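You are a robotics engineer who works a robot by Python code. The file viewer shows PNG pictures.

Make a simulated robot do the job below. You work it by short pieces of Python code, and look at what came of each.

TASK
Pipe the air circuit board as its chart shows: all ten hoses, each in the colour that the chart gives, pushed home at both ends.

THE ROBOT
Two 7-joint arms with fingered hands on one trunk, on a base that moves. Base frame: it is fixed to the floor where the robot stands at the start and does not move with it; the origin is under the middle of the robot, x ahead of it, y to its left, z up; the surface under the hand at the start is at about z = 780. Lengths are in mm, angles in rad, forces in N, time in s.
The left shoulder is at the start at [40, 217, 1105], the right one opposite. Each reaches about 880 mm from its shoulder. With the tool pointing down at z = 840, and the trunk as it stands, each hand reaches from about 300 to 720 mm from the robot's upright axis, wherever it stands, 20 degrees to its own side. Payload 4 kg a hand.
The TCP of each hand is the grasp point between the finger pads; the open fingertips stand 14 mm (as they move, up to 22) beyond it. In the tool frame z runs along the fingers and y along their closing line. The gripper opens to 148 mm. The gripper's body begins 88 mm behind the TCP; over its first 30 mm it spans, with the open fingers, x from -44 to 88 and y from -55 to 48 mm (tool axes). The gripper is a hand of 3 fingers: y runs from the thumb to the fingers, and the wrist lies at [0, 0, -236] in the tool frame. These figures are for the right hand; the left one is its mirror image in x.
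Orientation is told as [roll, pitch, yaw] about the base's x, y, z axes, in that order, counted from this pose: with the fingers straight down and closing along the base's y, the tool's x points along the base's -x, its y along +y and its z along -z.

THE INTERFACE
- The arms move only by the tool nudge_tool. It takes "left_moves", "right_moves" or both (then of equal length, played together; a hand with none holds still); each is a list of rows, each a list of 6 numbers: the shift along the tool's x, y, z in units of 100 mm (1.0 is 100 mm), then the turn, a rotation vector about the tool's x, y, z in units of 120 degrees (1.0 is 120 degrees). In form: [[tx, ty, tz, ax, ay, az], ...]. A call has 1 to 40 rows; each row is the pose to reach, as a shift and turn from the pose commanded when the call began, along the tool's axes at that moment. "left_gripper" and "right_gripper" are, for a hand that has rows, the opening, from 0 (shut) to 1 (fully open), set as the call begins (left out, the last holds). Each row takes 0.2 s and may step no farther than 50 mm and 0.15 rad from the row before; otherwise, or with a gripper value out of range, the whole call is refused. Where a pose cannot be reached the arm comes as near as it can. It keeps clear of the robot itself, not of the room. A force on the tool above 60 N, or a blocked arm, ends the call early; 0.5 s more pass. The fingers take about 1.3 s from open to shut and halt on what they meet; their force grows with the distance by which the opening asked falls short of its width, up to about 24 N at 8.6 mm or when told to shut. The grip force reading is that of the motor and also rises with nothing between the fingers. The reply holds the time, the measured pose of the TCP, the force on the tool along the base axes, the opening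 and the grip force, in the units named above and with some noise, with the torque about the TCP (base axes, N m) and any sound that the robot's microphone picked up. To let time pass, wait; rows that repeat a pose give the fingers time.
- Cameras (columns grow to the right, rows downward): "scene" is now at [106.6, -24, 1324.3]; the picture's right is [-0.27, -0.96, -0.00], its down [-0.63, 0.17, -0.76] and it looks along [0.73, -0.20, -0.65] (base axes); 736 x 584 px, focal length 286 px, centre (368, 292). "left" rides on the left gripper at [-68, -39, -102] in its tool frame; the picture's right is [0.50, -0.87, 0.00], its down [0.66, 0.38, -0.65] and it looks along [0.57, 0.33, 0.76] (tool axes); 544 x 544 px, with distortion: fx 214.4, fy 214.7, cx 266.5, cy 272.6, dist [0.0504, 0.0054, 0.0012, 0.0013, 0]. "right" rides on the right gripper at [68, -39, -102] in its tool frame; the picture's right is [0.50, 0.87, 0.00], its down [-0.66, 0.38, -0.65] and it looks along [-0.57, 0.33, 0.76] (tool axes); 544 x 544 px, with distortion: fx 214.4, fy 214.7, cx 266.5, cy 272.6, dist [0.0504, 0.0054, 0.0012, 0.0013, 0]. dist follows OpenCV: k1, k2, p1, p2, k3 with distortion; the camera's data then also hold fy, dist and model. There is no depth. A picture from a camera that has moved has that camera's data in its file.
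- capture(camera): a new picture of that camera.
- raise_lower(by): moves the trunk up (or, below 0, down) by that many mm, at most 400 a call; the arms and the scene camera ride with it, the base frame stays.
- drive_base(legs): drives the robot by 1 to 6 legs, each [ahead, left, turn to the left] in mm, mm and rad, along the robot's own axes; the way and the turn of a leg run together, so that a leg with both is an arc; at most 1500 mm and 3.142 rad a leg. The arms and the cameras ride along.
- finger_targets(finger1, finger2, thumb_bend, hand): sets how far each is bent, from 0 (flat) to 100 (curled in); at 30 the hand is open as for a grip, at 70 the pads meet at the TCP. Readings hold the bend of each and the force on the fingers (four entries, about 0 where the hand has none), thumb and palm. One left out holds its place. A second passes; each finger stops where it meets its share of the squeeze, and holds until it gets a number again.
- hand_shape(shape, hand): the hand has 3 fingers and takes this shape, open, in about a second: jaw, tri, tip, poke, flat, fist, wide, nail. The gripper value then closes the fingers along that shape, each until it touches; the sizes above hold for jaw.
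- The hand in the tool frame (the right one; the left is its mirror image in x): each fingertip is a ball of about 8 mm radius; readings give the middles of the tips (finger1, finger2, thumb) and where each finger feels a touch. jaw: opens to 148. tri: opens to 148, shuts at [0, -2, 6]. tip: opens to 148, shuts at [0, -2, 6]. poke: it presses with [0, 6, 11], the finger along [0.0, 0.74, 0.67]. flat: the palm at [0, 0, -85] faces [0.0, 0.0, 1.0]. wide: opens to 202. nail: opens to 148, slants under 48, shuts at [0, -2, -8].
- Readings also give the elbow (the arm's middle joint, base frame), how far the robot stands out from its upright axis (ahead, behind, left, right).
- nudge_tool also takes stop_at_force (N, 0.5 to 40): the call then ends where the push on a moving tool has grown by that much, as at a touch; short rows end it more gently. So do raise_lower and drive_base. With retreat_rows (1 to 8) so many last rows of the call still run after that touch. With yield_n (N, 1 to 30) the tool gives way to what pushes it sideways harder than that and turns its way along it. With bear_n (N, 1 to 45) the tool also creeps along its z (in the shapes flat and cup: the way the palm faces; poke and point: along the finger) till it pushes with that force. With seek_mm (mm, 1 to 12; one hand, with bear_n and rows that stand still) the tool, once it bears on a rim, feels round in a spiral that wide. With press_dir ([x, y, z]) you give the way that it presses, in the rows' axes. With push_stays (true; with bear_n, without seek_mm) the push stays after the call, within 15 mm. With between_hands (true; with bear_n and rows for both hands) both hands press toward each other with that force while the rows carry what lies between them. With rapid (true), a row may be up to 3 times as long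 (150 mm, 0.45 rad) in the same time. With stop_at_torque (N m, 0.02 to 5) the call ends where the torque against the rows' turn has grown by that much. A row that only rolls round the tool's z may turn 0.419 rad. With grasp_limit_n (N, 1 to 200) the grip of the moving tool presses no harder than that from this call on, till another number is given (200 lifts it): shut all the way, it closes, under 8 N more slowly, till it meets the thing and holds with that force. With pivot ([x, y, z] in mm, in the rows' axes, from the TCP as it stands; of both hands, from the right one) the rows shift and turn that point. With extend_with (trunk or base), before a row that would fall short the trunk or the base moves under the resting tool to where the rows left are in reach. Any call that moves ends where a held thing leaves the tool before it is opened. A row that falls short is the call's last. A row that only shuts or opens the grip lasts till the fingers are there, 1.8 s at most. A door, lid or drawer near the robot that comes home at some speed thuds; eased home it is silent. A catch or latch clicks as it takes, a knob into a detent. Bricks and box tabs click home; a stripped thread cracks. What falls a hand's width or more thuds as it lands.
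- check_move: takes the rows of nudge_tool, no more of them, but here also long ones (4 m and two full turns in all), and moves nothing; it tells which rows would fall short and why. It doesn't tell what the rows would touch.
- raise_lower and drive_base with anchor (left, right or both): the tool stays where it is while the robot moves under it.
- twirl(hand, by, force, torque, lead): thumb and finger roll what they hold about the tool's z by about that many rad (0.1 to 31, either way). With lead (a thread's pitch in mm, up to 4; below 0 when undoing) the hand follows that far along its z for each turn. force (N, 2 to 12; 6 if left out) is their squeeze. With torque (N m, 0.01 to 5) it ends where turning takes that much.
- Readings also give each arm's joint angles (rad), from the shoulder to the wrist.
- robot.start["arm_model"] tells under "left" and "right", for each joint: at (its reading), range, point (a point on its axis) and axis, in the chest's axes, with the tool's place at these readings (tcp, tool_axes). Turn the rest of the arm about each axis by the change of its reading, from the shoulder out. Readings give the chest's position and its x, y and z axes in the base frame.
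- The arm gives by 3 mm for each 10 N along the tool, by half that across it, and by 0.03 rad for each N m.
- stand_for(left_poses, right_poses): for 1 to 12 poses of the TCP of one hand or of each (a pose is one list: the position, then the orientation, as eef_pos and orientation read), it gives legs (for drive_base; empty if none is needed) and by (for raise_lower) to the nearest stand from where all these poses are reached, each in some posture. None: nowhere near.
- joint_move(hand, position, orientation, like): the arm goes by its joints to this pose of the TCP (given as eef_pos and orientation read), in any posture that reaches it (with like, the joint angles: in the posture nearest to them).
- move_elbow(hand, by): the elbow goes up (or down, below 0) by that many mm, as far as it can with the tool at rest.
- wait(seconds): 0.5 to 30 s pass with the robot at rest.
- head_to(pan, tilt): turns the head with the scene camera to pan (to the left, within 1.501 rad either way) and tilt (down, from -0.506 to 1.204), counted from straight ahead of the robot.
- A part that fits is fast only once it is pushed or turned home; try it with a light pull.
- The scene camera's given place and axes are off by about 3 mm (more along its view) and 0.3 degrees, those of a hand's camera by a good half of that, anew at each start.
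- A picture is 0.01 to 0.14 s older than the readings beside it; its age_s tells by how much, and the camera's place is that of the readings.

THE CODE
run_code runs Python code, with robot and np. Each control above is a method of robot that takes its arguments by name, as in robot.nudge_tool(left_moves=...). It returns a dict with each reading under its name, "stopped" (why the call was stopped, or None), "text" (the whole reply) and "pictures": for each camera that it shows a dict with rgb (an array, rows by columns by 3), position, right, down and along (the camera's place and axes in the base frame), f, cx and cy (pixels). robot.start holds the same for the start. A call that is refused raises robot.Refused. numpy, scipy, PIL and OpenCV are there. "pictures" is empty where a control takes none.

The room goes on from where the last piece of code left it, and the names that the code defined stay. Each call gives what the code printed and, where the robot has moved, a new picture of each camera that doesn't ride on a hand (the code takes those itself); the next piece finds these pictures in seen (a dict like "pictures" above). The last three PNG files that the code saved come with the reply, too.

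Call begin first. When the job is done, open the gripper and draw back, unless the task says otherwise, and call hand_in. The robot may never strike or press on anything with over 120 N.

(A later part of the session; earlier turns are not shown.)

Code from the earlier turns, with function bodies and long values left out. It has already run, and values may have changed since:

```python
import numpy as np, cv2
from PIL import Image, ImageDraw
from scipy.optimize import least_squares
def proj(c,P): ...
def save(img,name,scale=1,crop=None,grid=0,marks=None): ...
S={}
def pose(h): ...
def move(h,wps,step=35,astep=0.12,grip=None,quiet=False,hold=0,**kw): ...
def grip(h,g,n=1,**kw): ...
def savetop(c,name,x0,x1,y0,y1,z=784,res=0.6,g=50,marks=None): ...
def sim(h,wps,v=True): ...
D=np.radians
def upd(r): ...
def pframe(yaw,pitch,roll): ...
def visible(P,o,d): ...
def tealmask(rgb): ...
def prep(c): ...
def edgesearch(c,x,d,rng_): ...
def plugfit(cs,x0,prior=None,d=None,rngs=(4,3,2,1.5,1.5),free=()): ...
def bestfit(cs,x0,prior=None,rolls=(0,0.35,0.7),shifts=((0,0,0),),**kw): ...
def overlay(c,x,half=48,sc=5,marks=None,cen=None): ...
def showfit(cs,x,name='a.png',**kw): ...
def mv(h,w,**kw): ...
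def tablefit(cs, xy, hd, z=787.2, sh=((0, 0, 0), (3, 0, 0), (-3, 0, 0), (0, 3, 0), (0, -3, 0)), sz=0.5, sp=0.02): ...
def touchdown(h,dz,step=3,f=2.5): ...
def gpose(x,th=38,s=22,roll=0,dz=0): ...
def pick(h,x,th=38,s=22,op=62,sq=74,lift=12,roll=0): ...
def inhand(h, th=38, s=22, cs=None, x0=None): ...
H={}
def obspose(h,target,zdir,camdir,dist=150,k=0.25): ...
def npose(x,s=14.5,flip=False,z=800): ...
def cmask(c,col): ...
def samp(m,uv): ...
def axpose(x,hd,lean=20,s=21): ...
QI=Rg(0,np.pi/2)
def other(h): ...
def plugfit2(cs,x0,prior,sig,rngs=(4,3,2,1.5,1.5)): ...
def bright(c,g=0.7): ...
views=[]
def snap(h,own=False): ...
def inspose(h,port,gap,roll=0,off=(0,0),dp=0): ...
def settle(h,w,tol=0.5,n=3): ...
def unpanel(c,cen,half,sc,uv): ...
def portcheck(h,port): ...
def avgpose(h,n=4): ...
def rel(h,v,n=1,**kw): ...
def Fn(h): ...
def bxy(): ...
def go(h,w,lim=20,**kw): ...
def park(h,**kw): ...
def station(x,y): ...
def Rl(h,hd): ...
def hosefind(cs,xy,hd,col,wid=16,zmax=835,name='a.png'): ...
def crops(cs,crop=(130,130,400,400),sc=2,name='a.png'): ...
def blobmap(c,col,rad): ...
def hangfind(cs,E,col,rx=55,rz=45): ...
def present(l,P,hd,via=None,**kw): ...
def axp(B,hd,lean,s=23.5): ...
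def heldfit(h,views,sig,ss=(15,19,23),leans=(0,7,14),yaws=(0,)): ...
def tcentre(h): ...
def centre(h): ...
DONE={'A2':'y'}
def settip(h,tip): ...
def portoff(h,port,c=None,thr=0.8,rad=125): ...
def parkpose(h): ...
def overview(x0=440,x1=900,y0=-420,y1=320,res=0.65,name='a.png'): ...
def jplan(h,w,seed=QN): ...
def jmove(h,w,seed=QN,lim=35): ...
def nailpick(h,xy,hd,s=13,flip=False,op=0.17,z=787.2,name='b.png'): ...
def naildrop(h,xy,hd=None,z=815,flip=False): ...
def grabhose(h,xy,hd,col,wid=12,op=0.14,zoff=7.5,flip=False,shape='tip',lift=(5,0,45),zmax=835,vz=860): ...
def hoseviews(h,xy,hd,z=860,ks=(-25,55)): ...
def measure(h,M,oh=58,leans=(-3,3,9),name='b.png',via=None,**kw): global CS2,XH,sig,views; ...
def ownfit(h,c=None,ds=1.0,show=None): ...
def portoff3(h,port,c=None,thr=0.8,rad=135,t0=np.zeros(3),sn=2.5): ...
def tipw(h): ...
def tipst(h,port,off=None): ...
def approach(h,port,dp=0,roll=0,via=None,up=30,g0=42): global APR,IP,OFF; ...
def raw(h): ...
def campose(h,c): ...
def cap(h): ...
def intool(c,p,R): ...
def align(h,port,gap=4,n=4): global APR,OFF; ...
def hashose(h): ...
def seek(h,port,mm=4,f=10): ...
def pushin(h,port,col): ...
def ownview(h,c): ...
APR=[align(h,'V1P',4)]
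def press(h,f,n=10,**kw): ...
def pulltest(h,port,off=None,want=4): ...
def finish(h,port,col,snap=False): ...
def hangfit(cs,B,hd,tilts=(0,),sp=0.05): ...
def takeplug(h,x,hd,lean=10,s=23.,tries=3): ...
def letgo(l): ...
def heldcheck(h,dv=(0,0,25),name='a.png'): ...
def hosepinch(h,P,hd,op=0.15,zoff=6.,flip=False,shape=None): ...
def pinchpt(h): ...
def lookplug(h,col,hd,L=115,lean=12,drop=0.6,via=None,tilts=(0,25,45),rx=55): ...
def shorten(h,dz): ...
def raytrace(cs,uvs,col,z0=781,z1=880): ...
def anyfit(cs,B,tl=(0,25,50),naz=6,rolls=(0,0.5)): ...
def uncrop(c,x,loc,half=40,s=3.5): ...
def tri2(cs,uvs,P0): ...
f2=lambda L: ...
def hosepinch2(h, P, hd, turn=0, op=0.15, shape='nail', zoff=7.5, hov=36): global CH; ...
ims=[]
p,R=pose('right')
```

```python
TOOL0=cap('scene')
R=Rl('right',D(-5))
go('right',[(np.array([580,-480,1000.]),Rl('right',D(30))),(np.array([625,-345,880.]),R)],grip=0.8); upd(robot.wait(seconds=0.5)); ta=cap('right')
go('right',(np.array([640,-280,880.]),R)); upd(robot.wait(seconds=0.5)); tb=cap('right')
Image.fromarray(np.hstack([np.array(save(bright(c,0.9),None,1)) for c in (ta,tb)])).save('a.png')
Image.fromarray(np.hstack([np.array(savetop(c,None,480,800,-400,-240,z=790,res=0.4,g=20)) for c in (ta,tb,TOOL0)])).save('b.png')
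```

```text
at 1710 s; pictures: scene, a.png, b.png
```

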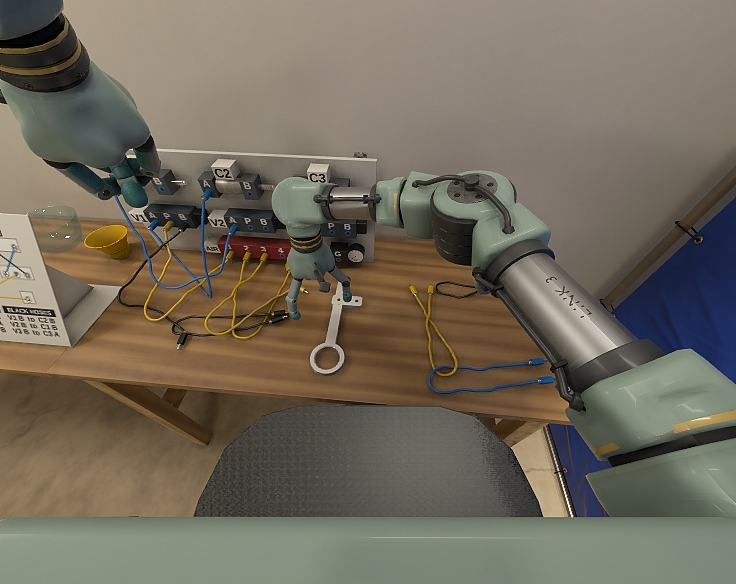

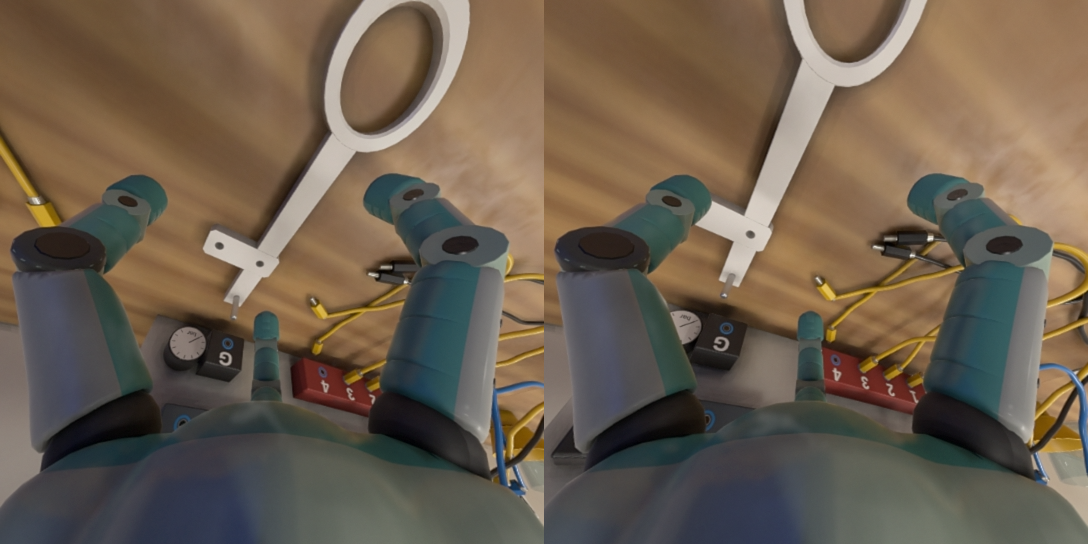

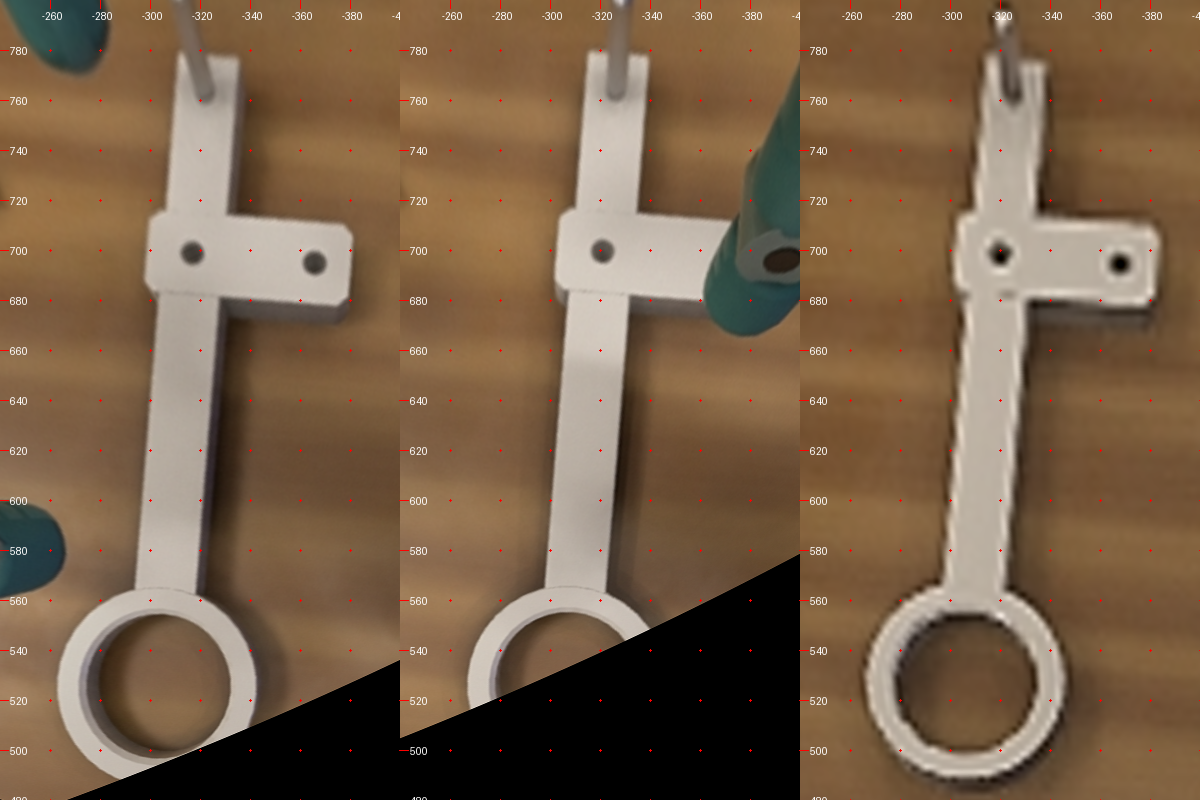

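```python
R=Rl('right',D(-4.5))
go('right',[(np.array([635,-313,850.]),R)],grip=0.38); go('right',(np.array([635,-313,815.]),R),step=10)
touchdown('right',17,step=3,f=3); print(pose('right')[0])
grip('right',0,n=8,grasp_limit_n=18); print(S['right_gripper_width'],S['right_fingertips'],S['right_finger forces'])
upd(robot.wait(seconds=0.6)); F0=np.array(S['right_mean force']); TP0=pose('right')
p,R=pose('right'); r=move('right',(p+[0,0,10],R),step=2.5,stop_at_force=12,quiet=True); upd(robot.wait(seconds=0.6)); print(F0,S['right_mean force'],S['right_torque'],pose('right')[0])
save(bright(cap('right'),0.9),'a.png',1.3)
```

```text
[ 635.  -313.3  797.2]
28.0 [[4.7, 10.1, 1.0], [-8.2, 10.9, -0.4], [-0.2, -23.8, 6.5]] [12.7, 9.8, 0.0, 0.1, 18.1, 0.0]
[-0.05  0.01  0.7 ] [-0.02, 0.13, -2.22] [0.05, 0.06, -0.03] [ 634.8 -312.3  808.3]
at 1721 s; pictures: scene, a.png
```

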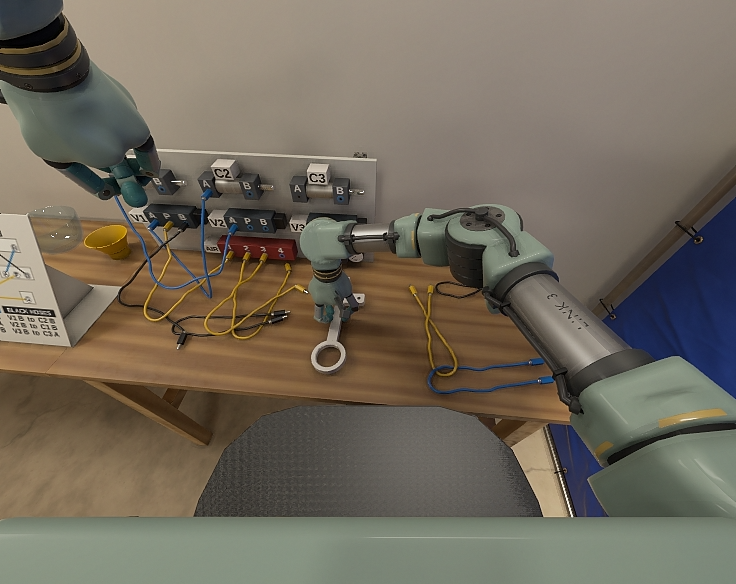

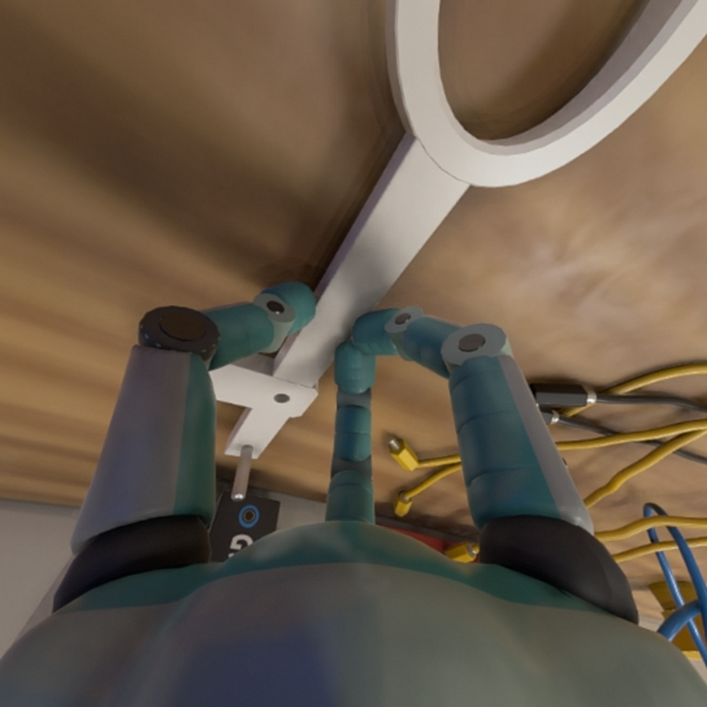

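```python
p,R=pose('right')
r=move('right',(p+[-8,-105,0],R),step=6,stop_at_force=8,quiet=True)
touchdown('right',14,step=2,f=3.5); print(pose('right')[0],S['right_ft_force'])
grip('right',0.38,n=4); p,R=pose('right'); mv('right',(p+[0,0,70],R),step=12)
go('right',(np.array([560,-620,1050.]),Rl('right',D(30))))
overview(420,920,-880,-230,res=0.65,name='a.png')
```

```text
[ 626.7 -418.4  800.6] [0.3, 0.3, -1.3]
at 1735 s; pictures: scene, a.png
```

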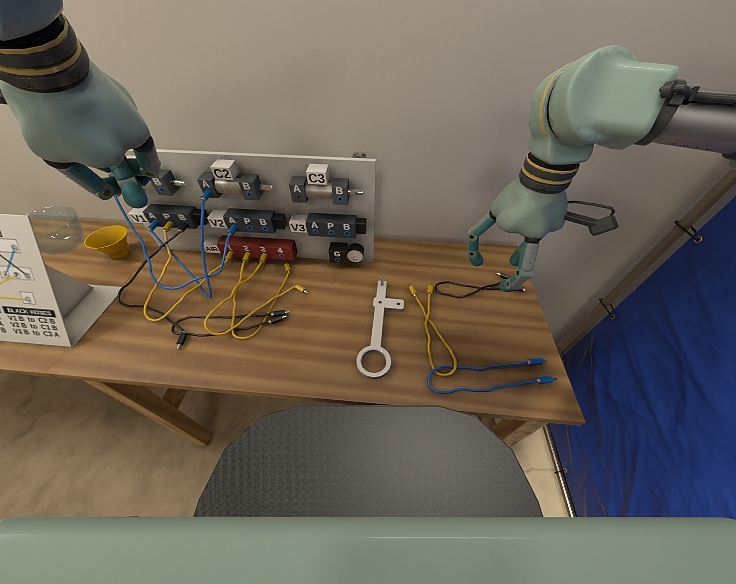

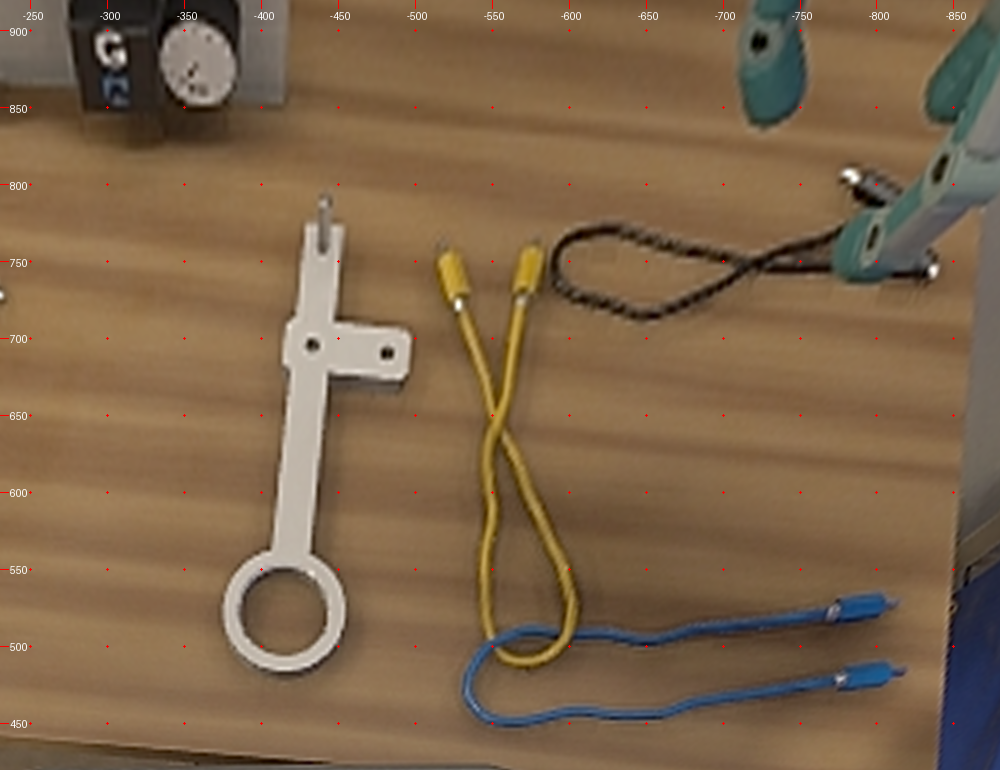

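```python
cs=hoseviews('right',(578,-582),D(25),z=865)
P,hh=hosefind(cs,(580,-581),D(25),'y',wid=12,zmax=810,name='b.png')
```

```text
hose [ 579.68 -580.32  788.  ] hd 25 slope -0.3 score 0.35
at 1740 s; pictures: scene, b.png
```

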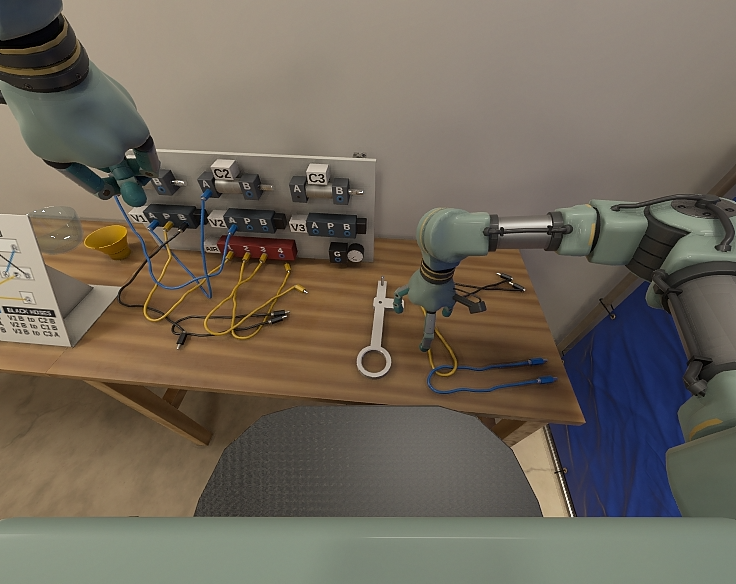

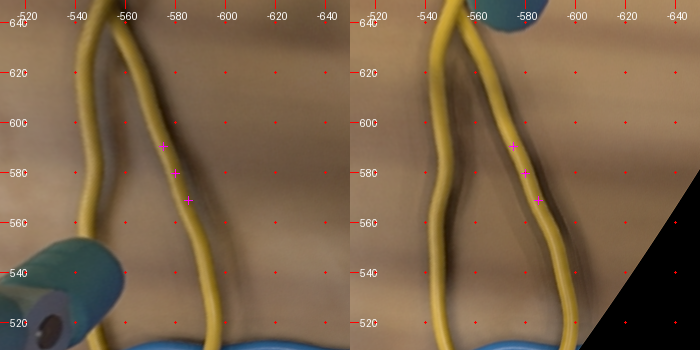

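```python
d=np.array([np.cos(hh),np.sin(hh),0])
hosepinch2('right',P-6*d,hh,op=0.15)
p,R=pose('right'); go('right',(p+[-5,-3,25],R),step=8); upd(robot.wait(seconds=0.5)); print(S['right_gripper_width'])
ims=[]
for w in [(520,-620,890.),(505,-615,990.)]:
    go('right',(np.array(w),R),step=10); upd(robot.wait(seconds=0.5)); print(S['right_ft_force'],S['right_gripper_width'])
    ims.append(np.array(save(bright(cap('scene')),None,2.3,(350,220,590,420))))
Image.fromarray(np.hstack(ims)).save('a.png'); save(bright(cap('right'),0.9),'b.png',1.3)
```

```text
nail down [-0.78  0.44 -0.3 ]
w 3.3 12.4 [[9.6, 7.5, -6.9], [-10.4, 6.0, -8.0], [-0.5, -9.6, -7.9]]
3.0
[0.6, 1.0, -0.7] 3.5
[-0.3, 0.0, -0.4] 3.4
at 1762 s; pictures: scene, a.png, b.png
```

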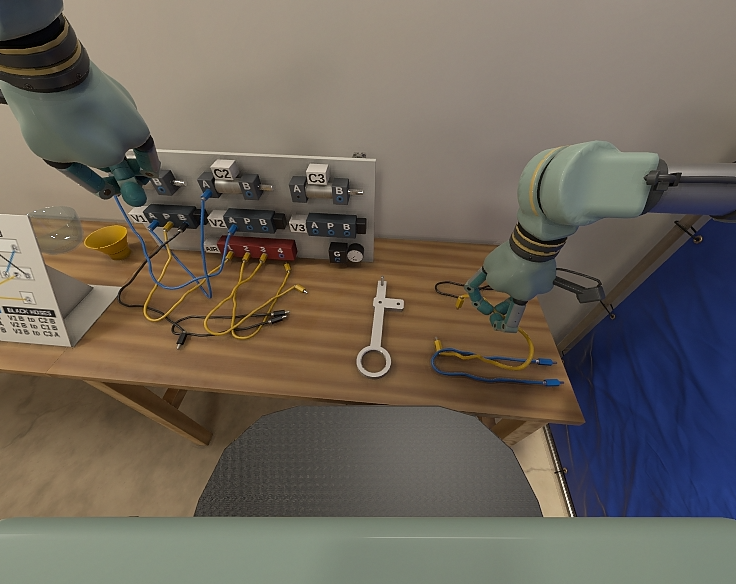

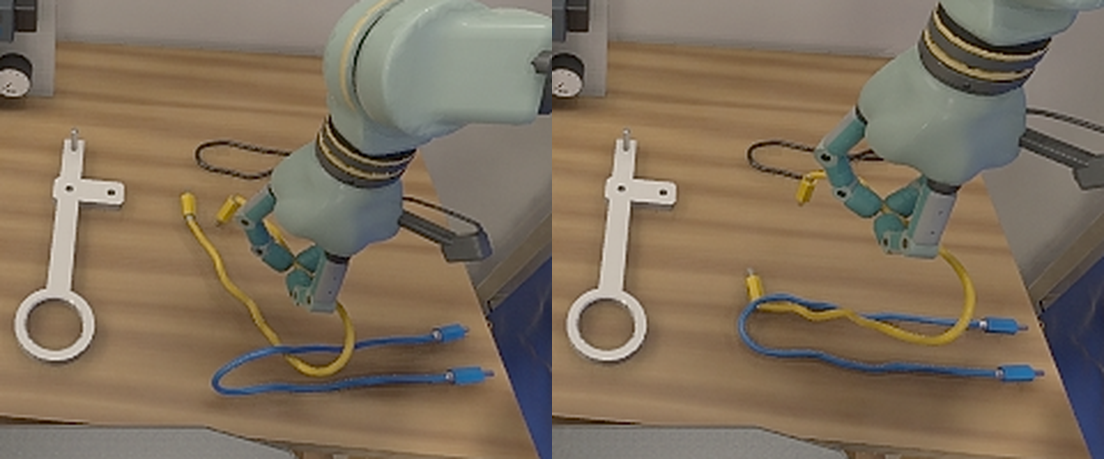

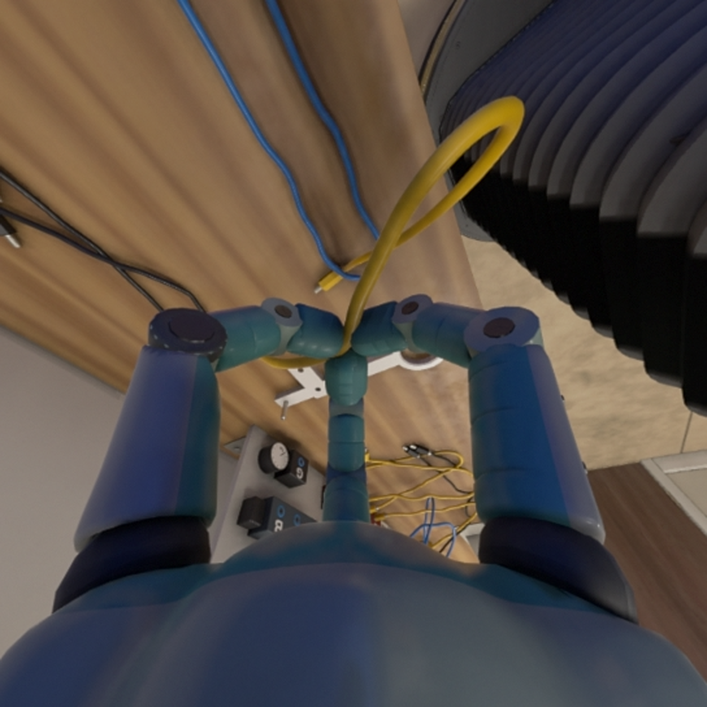

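```python
ims=[]
for w in [(545,-570,1030.),(570,-545,1085.)]:
    go('right',(np.array(w),R),step=8); upd(robot.wait(seconds=0.5)); print(S['right_ft_force'],S['right_gripper_width'])
    ims.append(np.array(save(bright(cap('scene')),None,2.3,(350,200,590,420))))
Image.fromarray(np.hstack(ims)).save('a.png'); save(bright(cap('right'),0.9),'b.png',1.3)
```

```text
[0.4, -0.1, -0.6] 3.4
[1.5, 0.4, 0.0] 3.4
at 1770 s; pictures: scene, a.png, b.png
```

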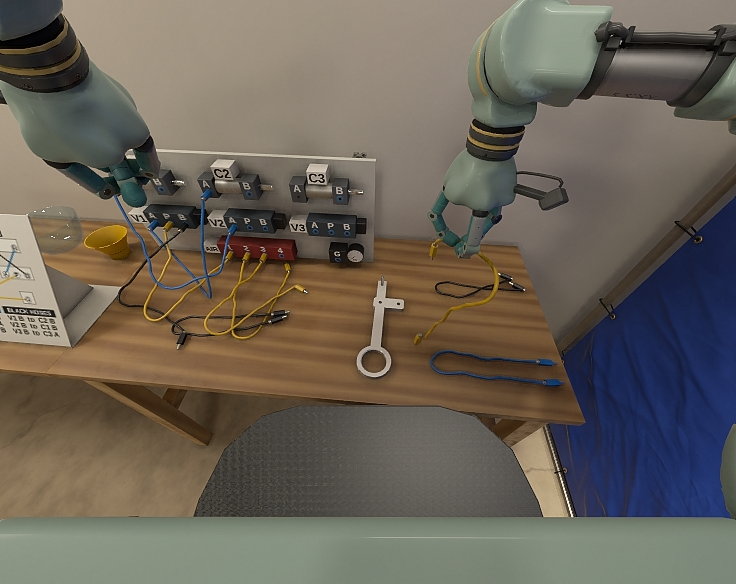

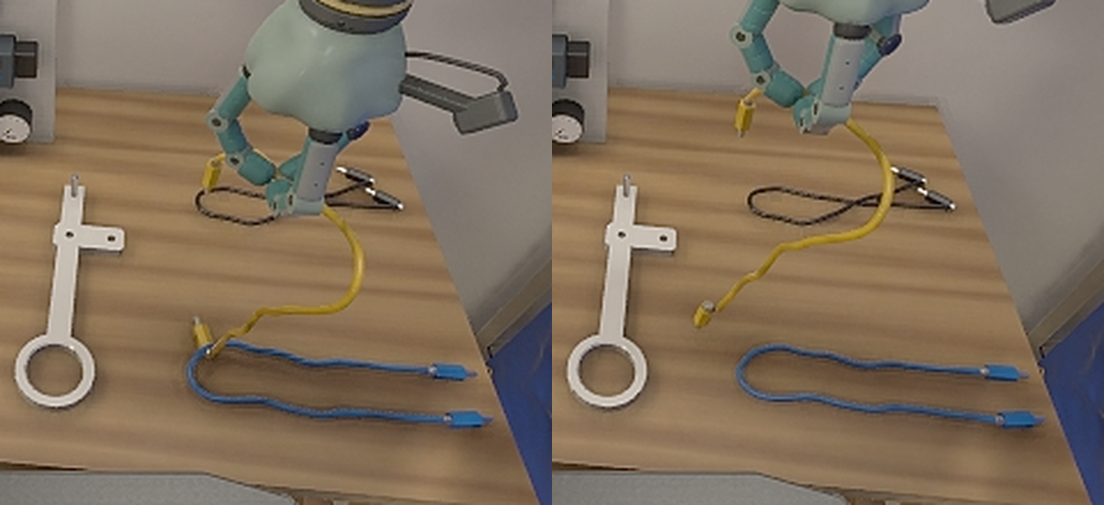

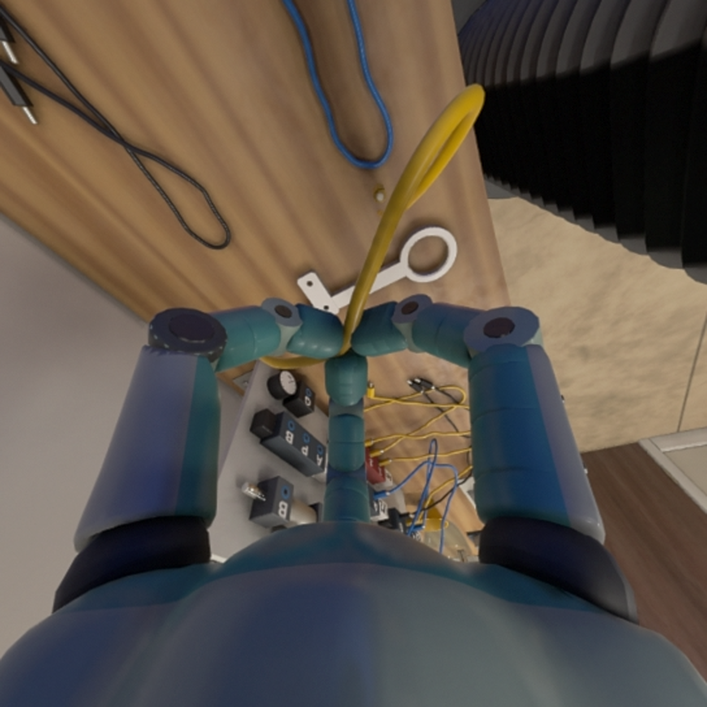

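```python
go('right',(np.array([590,-520,1110.]),Rl('right',D(50))),step=10,astep=0.08)
station(120,-300)
go('right',(np.array([610,-365,1110.]),Rl('right',D(80))),step=10,astep=0.08); upd(robot.wait(seconds=1))
go('right',(np.array([625,-375,1010.]),Rl('right',D(82))),step=10); upd(robot.wait(seconds=1)); print(S['right_gripper_width'])
save(bright(cap('scene')),'b.png',3.5,(280,200,520,400))
x,hd=lookplug('left','y',D(82),L=150,lean=12,drop=0.6,rx=60)
print(x[:3],np.degrees(x[3:]))
```

```text
base [ 121.9 -301.5] 0.0 
3.4
blob [ 687.13 -280.52  897.19] 0.69
hang [ 687.43 -282.56  886.02] [-0.   -0.01 -1.  ] tilt 1 0.71
rel [  59.33   97.29 -117.  ] hd 59
[ 687.43 -282.56  886.02] [ 57.15 -90.52   8.27]
at 1793 s; pictures: scene, b.png, a.png
```

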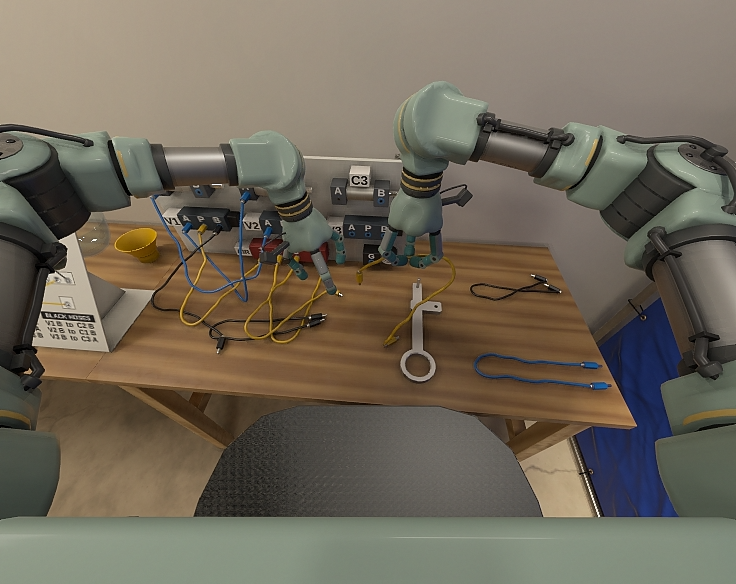

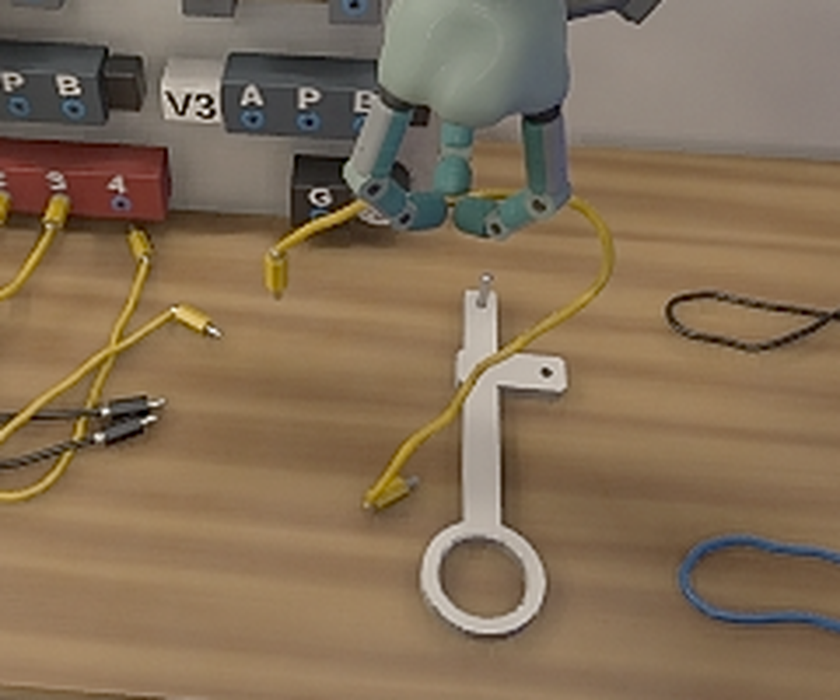

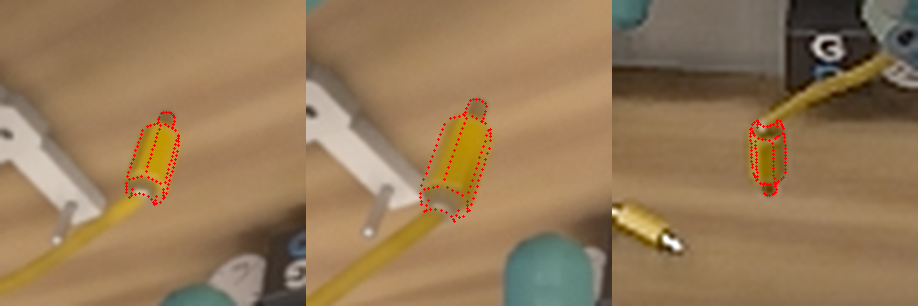

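```python
def release(l,back=(-10,0,70)):
    grip(l,0.3,n=4)
    if S[l+'_shape']!='tip': upd(robot.hand_shape(shape='tip',hand=l))
    p,R=pose(l); r=move(l,[(p+np.array(back,float),R)],step=12,stop_at_force=3,quiet=True)
    if r['stopped'] and 'held thing' not in r['text']: raise RuntimeError('caught on release')
takeplug('left',x,D(68),lean=12,s=23)
release('right',(-10,-30,60))
p,R=pose('right'); go('right',(p+[-20,-40,10],Rl('right',D(70))))
measure('left',(690,-275,925),oh=48,leans=(0,6,12))
```

```text
refit [-0.84 -0.83 -0.48] 0.63
recentre [-1.1   0.09 -2.63] 0.71
w 11.8 [17.1, 18.4] centre [ 0.47 -1.19  4.4 ] 6.4
top [(np.float64(0.52), [2.0, -3.5, 35.4]), (np.float64(0.51), [1.8, -3.7, 35.1]), (np.float64(0.48), [1.4, -6.1, 35.7])]
held: s 19.9 yaw -2.3 pitch 3.7 score 0.45 shifts [ 1.6   0.31 -0.43  0.06  0.07 -0.03] tip [ 2.43 -3.18 35.65]
right [0.986, 0.855, -1.279, 2.053, 0.761, -0.616, 1.555]
at 1832 s; pictures: scene, a.png, b.png
```

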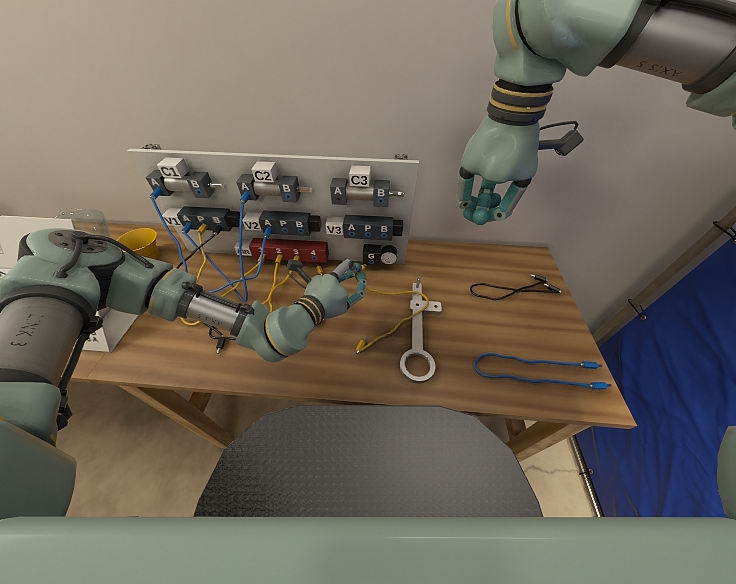

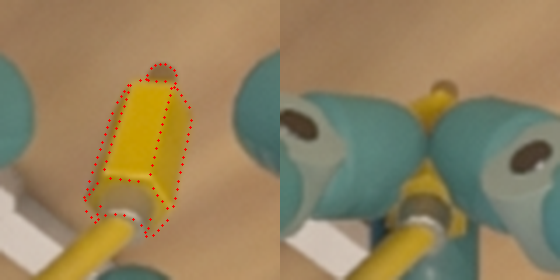

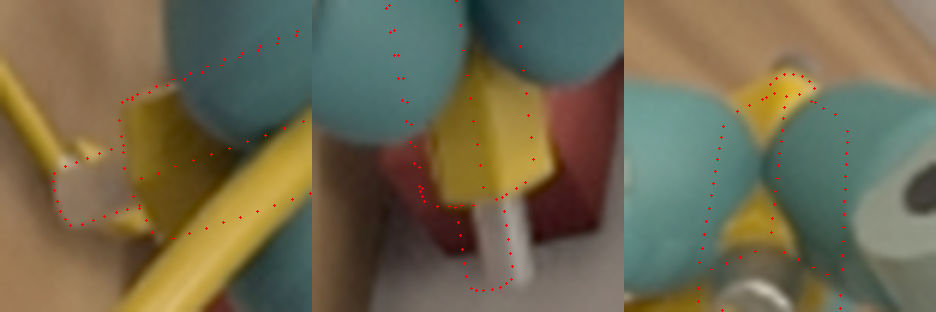

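```python
def refit(h,sp=2.5,name='b.png'):
    global XH,CS2
    cen=QI@centre(h); out=[]
    def prior(x):
        a=pframe(*x[3:6])[:,0]; v=x[:3]-cen; return (v-a*(v@a))/sp
    for dy,dz in ((0,0),(2,0),(-2,0),(0,2),(0,-2),(1.5,1.5),(-1.5,1.5),(1.5,-1.5),(-1.5,-1.5)):
        for r in (0,0.5):
            x0=np.array(XH[:6]); x0[1]+=dy; x0[2]+=dz; x0[5]+=r
            out.append(plugfit2(views,x0,prior,[0.7,0.7,0.3],rngs=(3,2,1.5)))
    out.sort(key=lambda o:-o[1])
    print('top',[(round(float(o[1]),2),np.round(QI.T@(o[0][:3]+12*pframe(*o[0][3:6])[:,0]),1).tolist()) for o in out[:4]])
    XH,sc,CS2=out[0]; a=pframe(*XH[3:6])[:,0]; H[h]=(QI.T@XH[:3],QI.T@a)
    print('yaw %.1f pitch %.1f'%tuple(np.degrees(XH[3:5])),'shifts',XH[6:],'tip',H[h][0]+12*H[h][1],'centre',centre(h))
    Image.fromarray(np.hstack([overlay(bright(c),XH,30,7,cen=XH[:3]-4*pframe(*XH[3:6])[:,0]) for c in CS2])).save(name)
print(S['left_fingertips'],S['left_finger forces'])
refit('left')
```

```text
[[-5.9, 3.1, 4.1], [7.9, 4.2, 4.4], [0.4, -8.6, 3.6]] [19.1, 19.2, 0.0, 0.0, 19.7, 0.1]
top [(0.55, [3.4, -5.5, 35.0]), (0.52, [3.1, -6.0, 35.7]), (0.51, [2.1, -4.3, 35.5]), (0.5, [3.2, -5.9, 35.7])]
yaw -1.1 pitch 5.9 shifts [-0.28  0.17  0.76 -0.2  -0.05  0.12] tip [ 3.36 -5.5  34.95] centre [ 0.66 -0.73  3.85]
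at 1832 s; pictures: b.png
```

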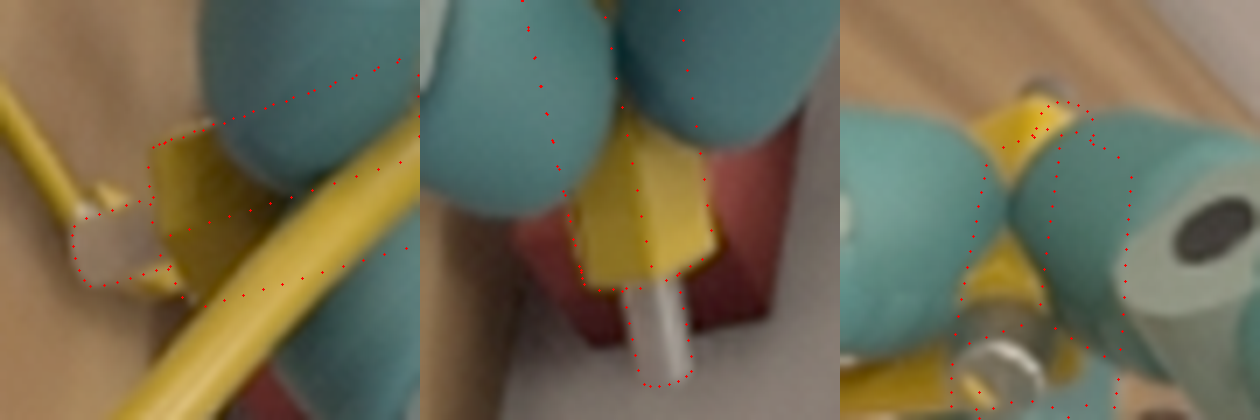

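```python
def tiponray(h,dpx,z):
    T=H[h][0]+12*H[h][1]; c=CS2[2]; u=proj(c,QI@T)+np.array(dpx)
    s=least_squares(lambda q:proj(c,QI@np.r_[q,z])-u,T[:2]); settip(h,np.r_[s.x,z]); print('tip',np.r_[s.x,z],'axis',H[h][1])
tiponray('left',(-3.3,-3.4),36.)
station(130,-320)
w0=inspose('left','G',45,dp=D(4)); print(sim('left',[(w0[0]+[-10,0,30],w0[1]),w0,inspose('left','G',-12,dp=D(4))]))
approach('left','G',dp=4,up=30)
Image.fromarray(np.hstack(APR)).save('a.png')
```

```text
tip [ 0.29 -4.5  36.  ] axis [-0.01 -0.12  0.99]
base [ 128.4 -318.8] 0.001 
sim q [ 1.16  0.18 -2.    1.39  0.09 -1.48 -0.64] err [0.02 0.  ] {'board': 90, 'chart': 244, 'table': 18, 'tarp': 831, 'wall': 272, 'arm': 293}
(array([ 1.16,  0.18, -2.  ,  1.39,  0.09, -1.48, -0.64]), (np.float64(0.02427588648375635), np.float64(5.2493079724578603e-05)), {'board': 90, 'chart': 244, 'table': 18, 'tarp': 831, 'wall': 272, 'arm': 293})
off3 n,l,z [ 1.87  0.21 -0.86] ['G', 'V3P', 'V3B'] res 0.31
off3 n,l,z [ 1.03 -0.1   0.25] ['V3P', 'V3B'] res 0.19
  err n,l,z [-1.21 -0.5   0.09]
at 1841 s; pictures: scene, a.png
```

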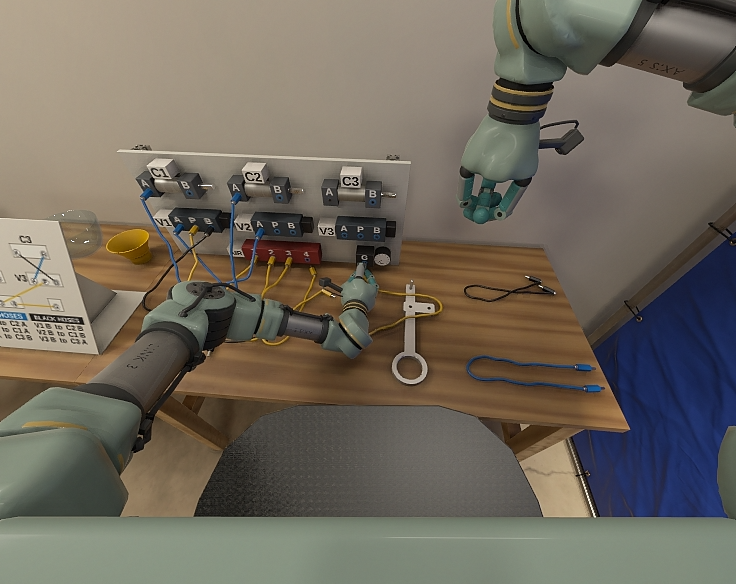

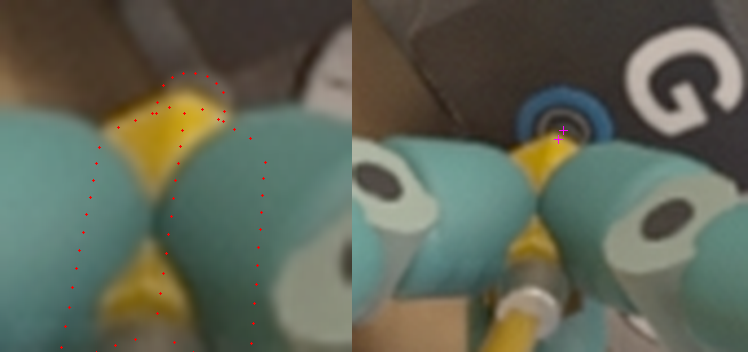

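```python
ok=pushin('left','G','y'); print(ok,DONE)
```

```text
tip depth 4.1 lat 1.3 z -1.3 F [-0.7  0.1 -0.9]
press 19 heard: snap tip depth 12.5 lat 0.6 z -2.8 F [-13.1   0.9   0.7]
press 21  tip depth 12.7 lat 0.4 z -2.9 F [-20.3   1.4   1.1]
tip depth 10.5 lat 0.4 z -2.4 F [ 3.6 -0.6 -1.6]
pull ok True
True {'A2': 'y', 'A1': 'y', 'V1A': 'b', 'V1P': 'y', 'V1B': 'k', 'A3': 'y', 'V2A': 'b', 'C1A': 'b', 'C2A': 'b', 'G': 'y'}
at 1862 s; pictures: scene, a.png
```

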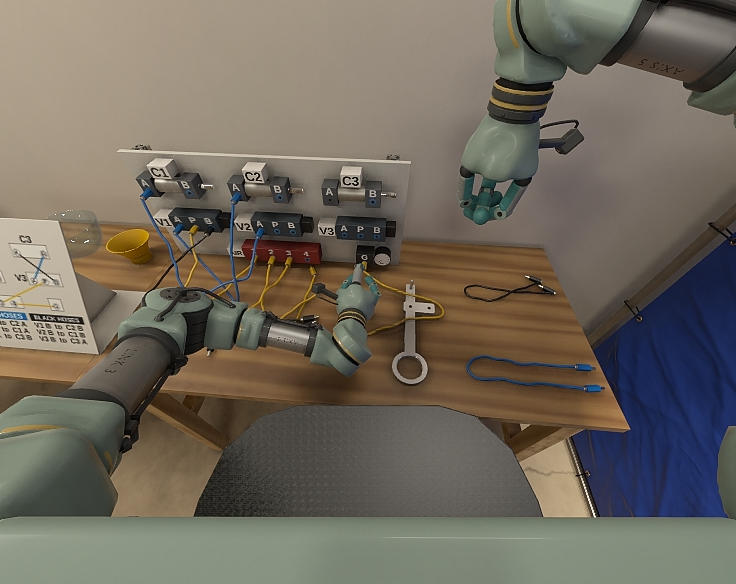

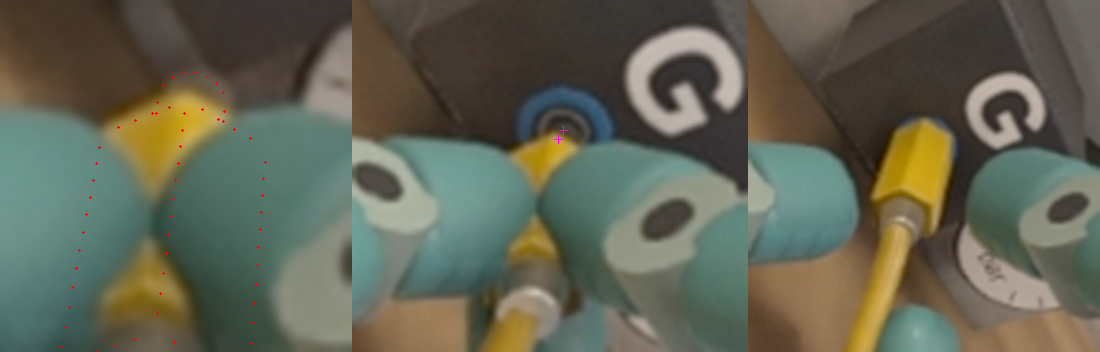

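```python
p,R=pose('left'); r=move('left',(p+[-30,0,60],R),step=12,stop_at_force=4,quiet=True)
park('left'); station(120,-200); park('right')
overview(460,880,-560,150,res=0.65,name='a.png')
print(S['left_joint angles'],S['right_joint angles'],S['chest position'])
```

```text
base [ 120.7 -200.9] -0.001 
[2.077, 0.843, -1.552, 2.229, 2.546, -2.351, -0.319] [2.194, 0.831, -1.712, 2.218, 2.449, -2.171, -0.452] [126.5, -201.1, 1172.6]
at 1873 s; pictures: scene, a.png
```

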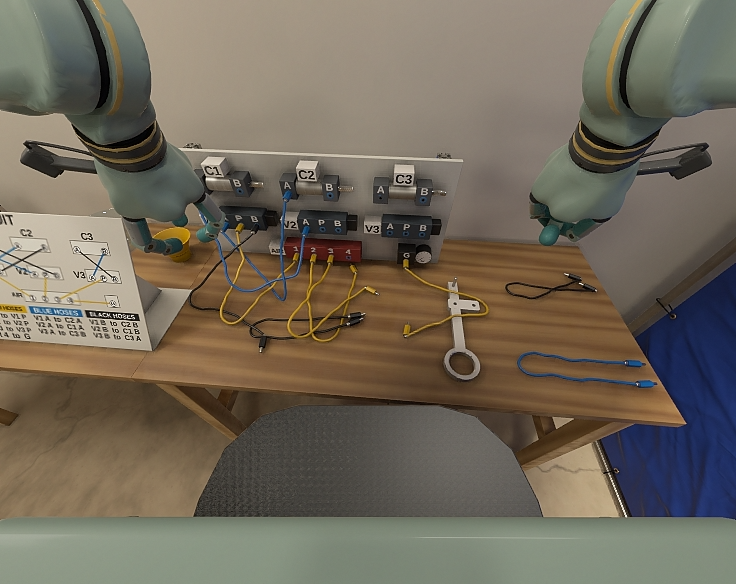

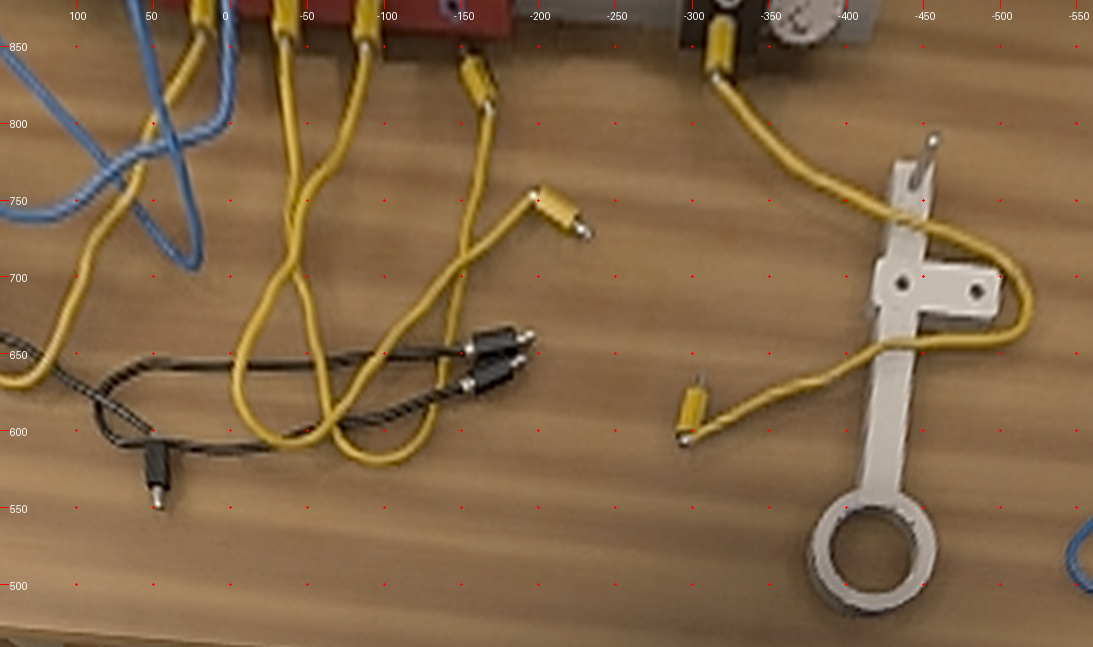

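```python
upd(robot.hand_shape(shape='tip',hand='left')) if S['left_shape']!='tip' else None
cs=hoseviews('left',(670,-118),D(-48),z=865,ks=(-25,40))
P,hh=hosefind(cs,(676,-121),D(-45),'y',wid=10,zmax=825,name='b.png')
```

```text
hose [ 674.23 -122.77  790.  ] hd -45 slope -0.15 score 0.53
at 1878 s; pictures: scene, b.png
```

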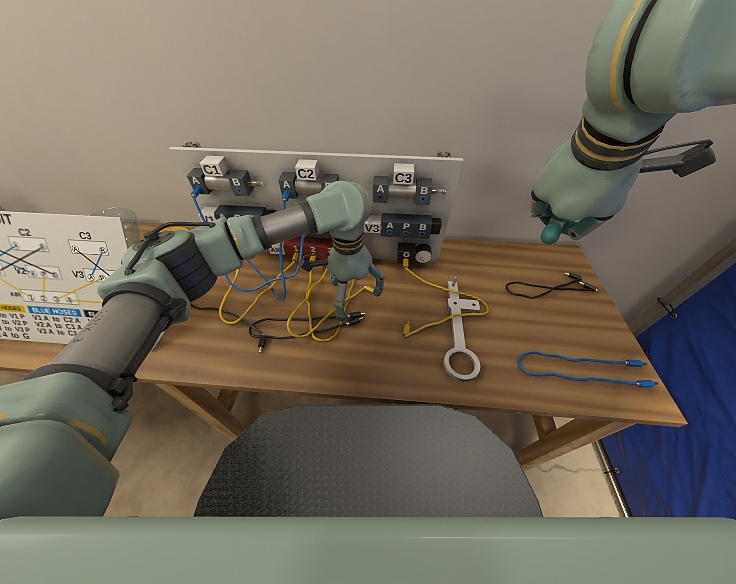

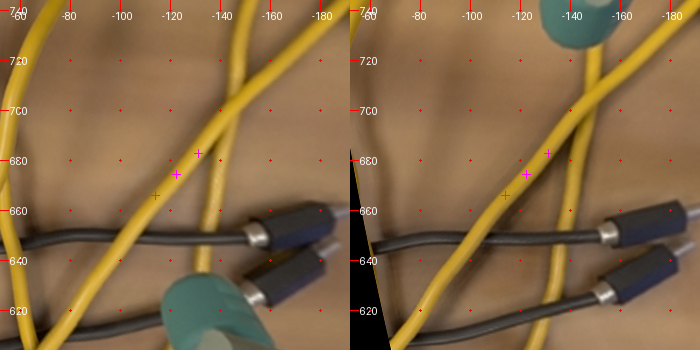

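```python
P=np.array([670.,-118.3,790.]); hh=D(-47)
hosepinch2('left',P,hh,turn=-60,op=0.14)
c0=cap('left')
p,R=pose('left'); go('left',(p+[0,0,30],R),step=8); upd(robot.wait(seconds=0.5)); print(S['left_ft_force'],S['left_gripper_width'],S['left_fingertips'])
Image.fromarray(np.hstack([np.array(save(bright(c,0.8),None,1.2,(116,90,416,390))) for c in (CH,c0,cap('left'))])).save('a.png')
```

```text
nail down [ 2.16 -1.54  5.5 ]
w 0.2 11.9 [[-4.4, 3.9, -5.7], [11.8, 6.1, -9.1], [0.2, -4.1, -6.0]]
[0.5, 0.4, -0.4] 0.2 [[-4.4, 3.9, -5.7], [11.8, 6.1, -9.1], [0.2, -4.1, -6.0]]
at 1894 s; pictures: scene, a.png
```

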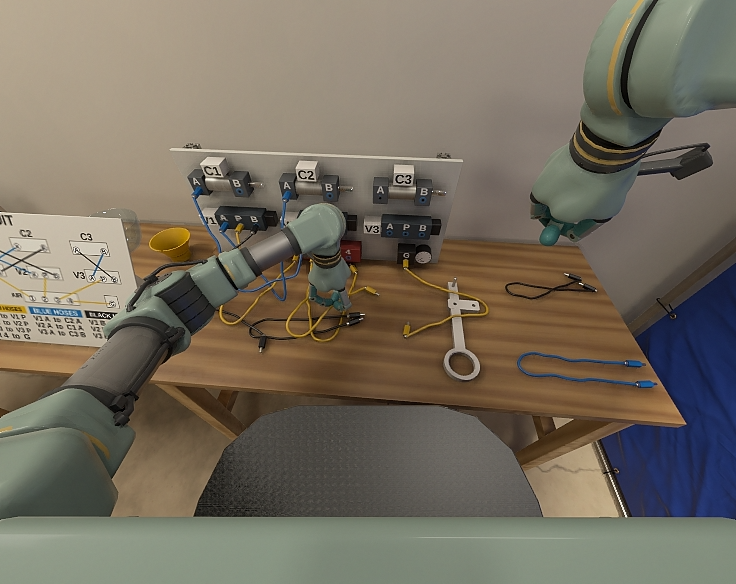

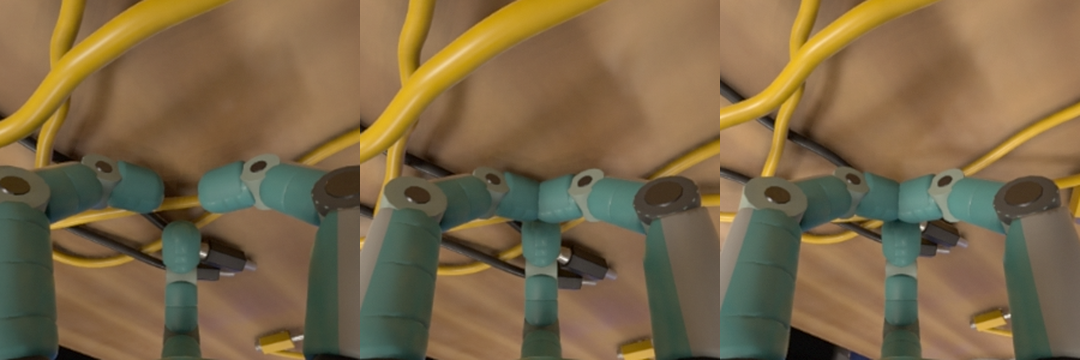

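```python
p,R=pose('left'); go('left',(p+[-5,5,55],R),step=8); upd(robot.wait(seconds=0.5)); print(S['left_ft_force'],S['left_fingertips'])
Image.fromarray(np.hstack([np.array(save(bright(cap('left'),0.8),None,1)),np.array(save(bright(cap('scene')),None,3.4,(250,220,410,380)))])).save('a.png')
```

```text
[0.2, -0.7, -0.4] [[-4.4, 3.9, -5.7], [11.8, 6.1, -9.1], [0.2, -4.1, -6.0]]
at 1896 s; pictures: scene, a.png
```

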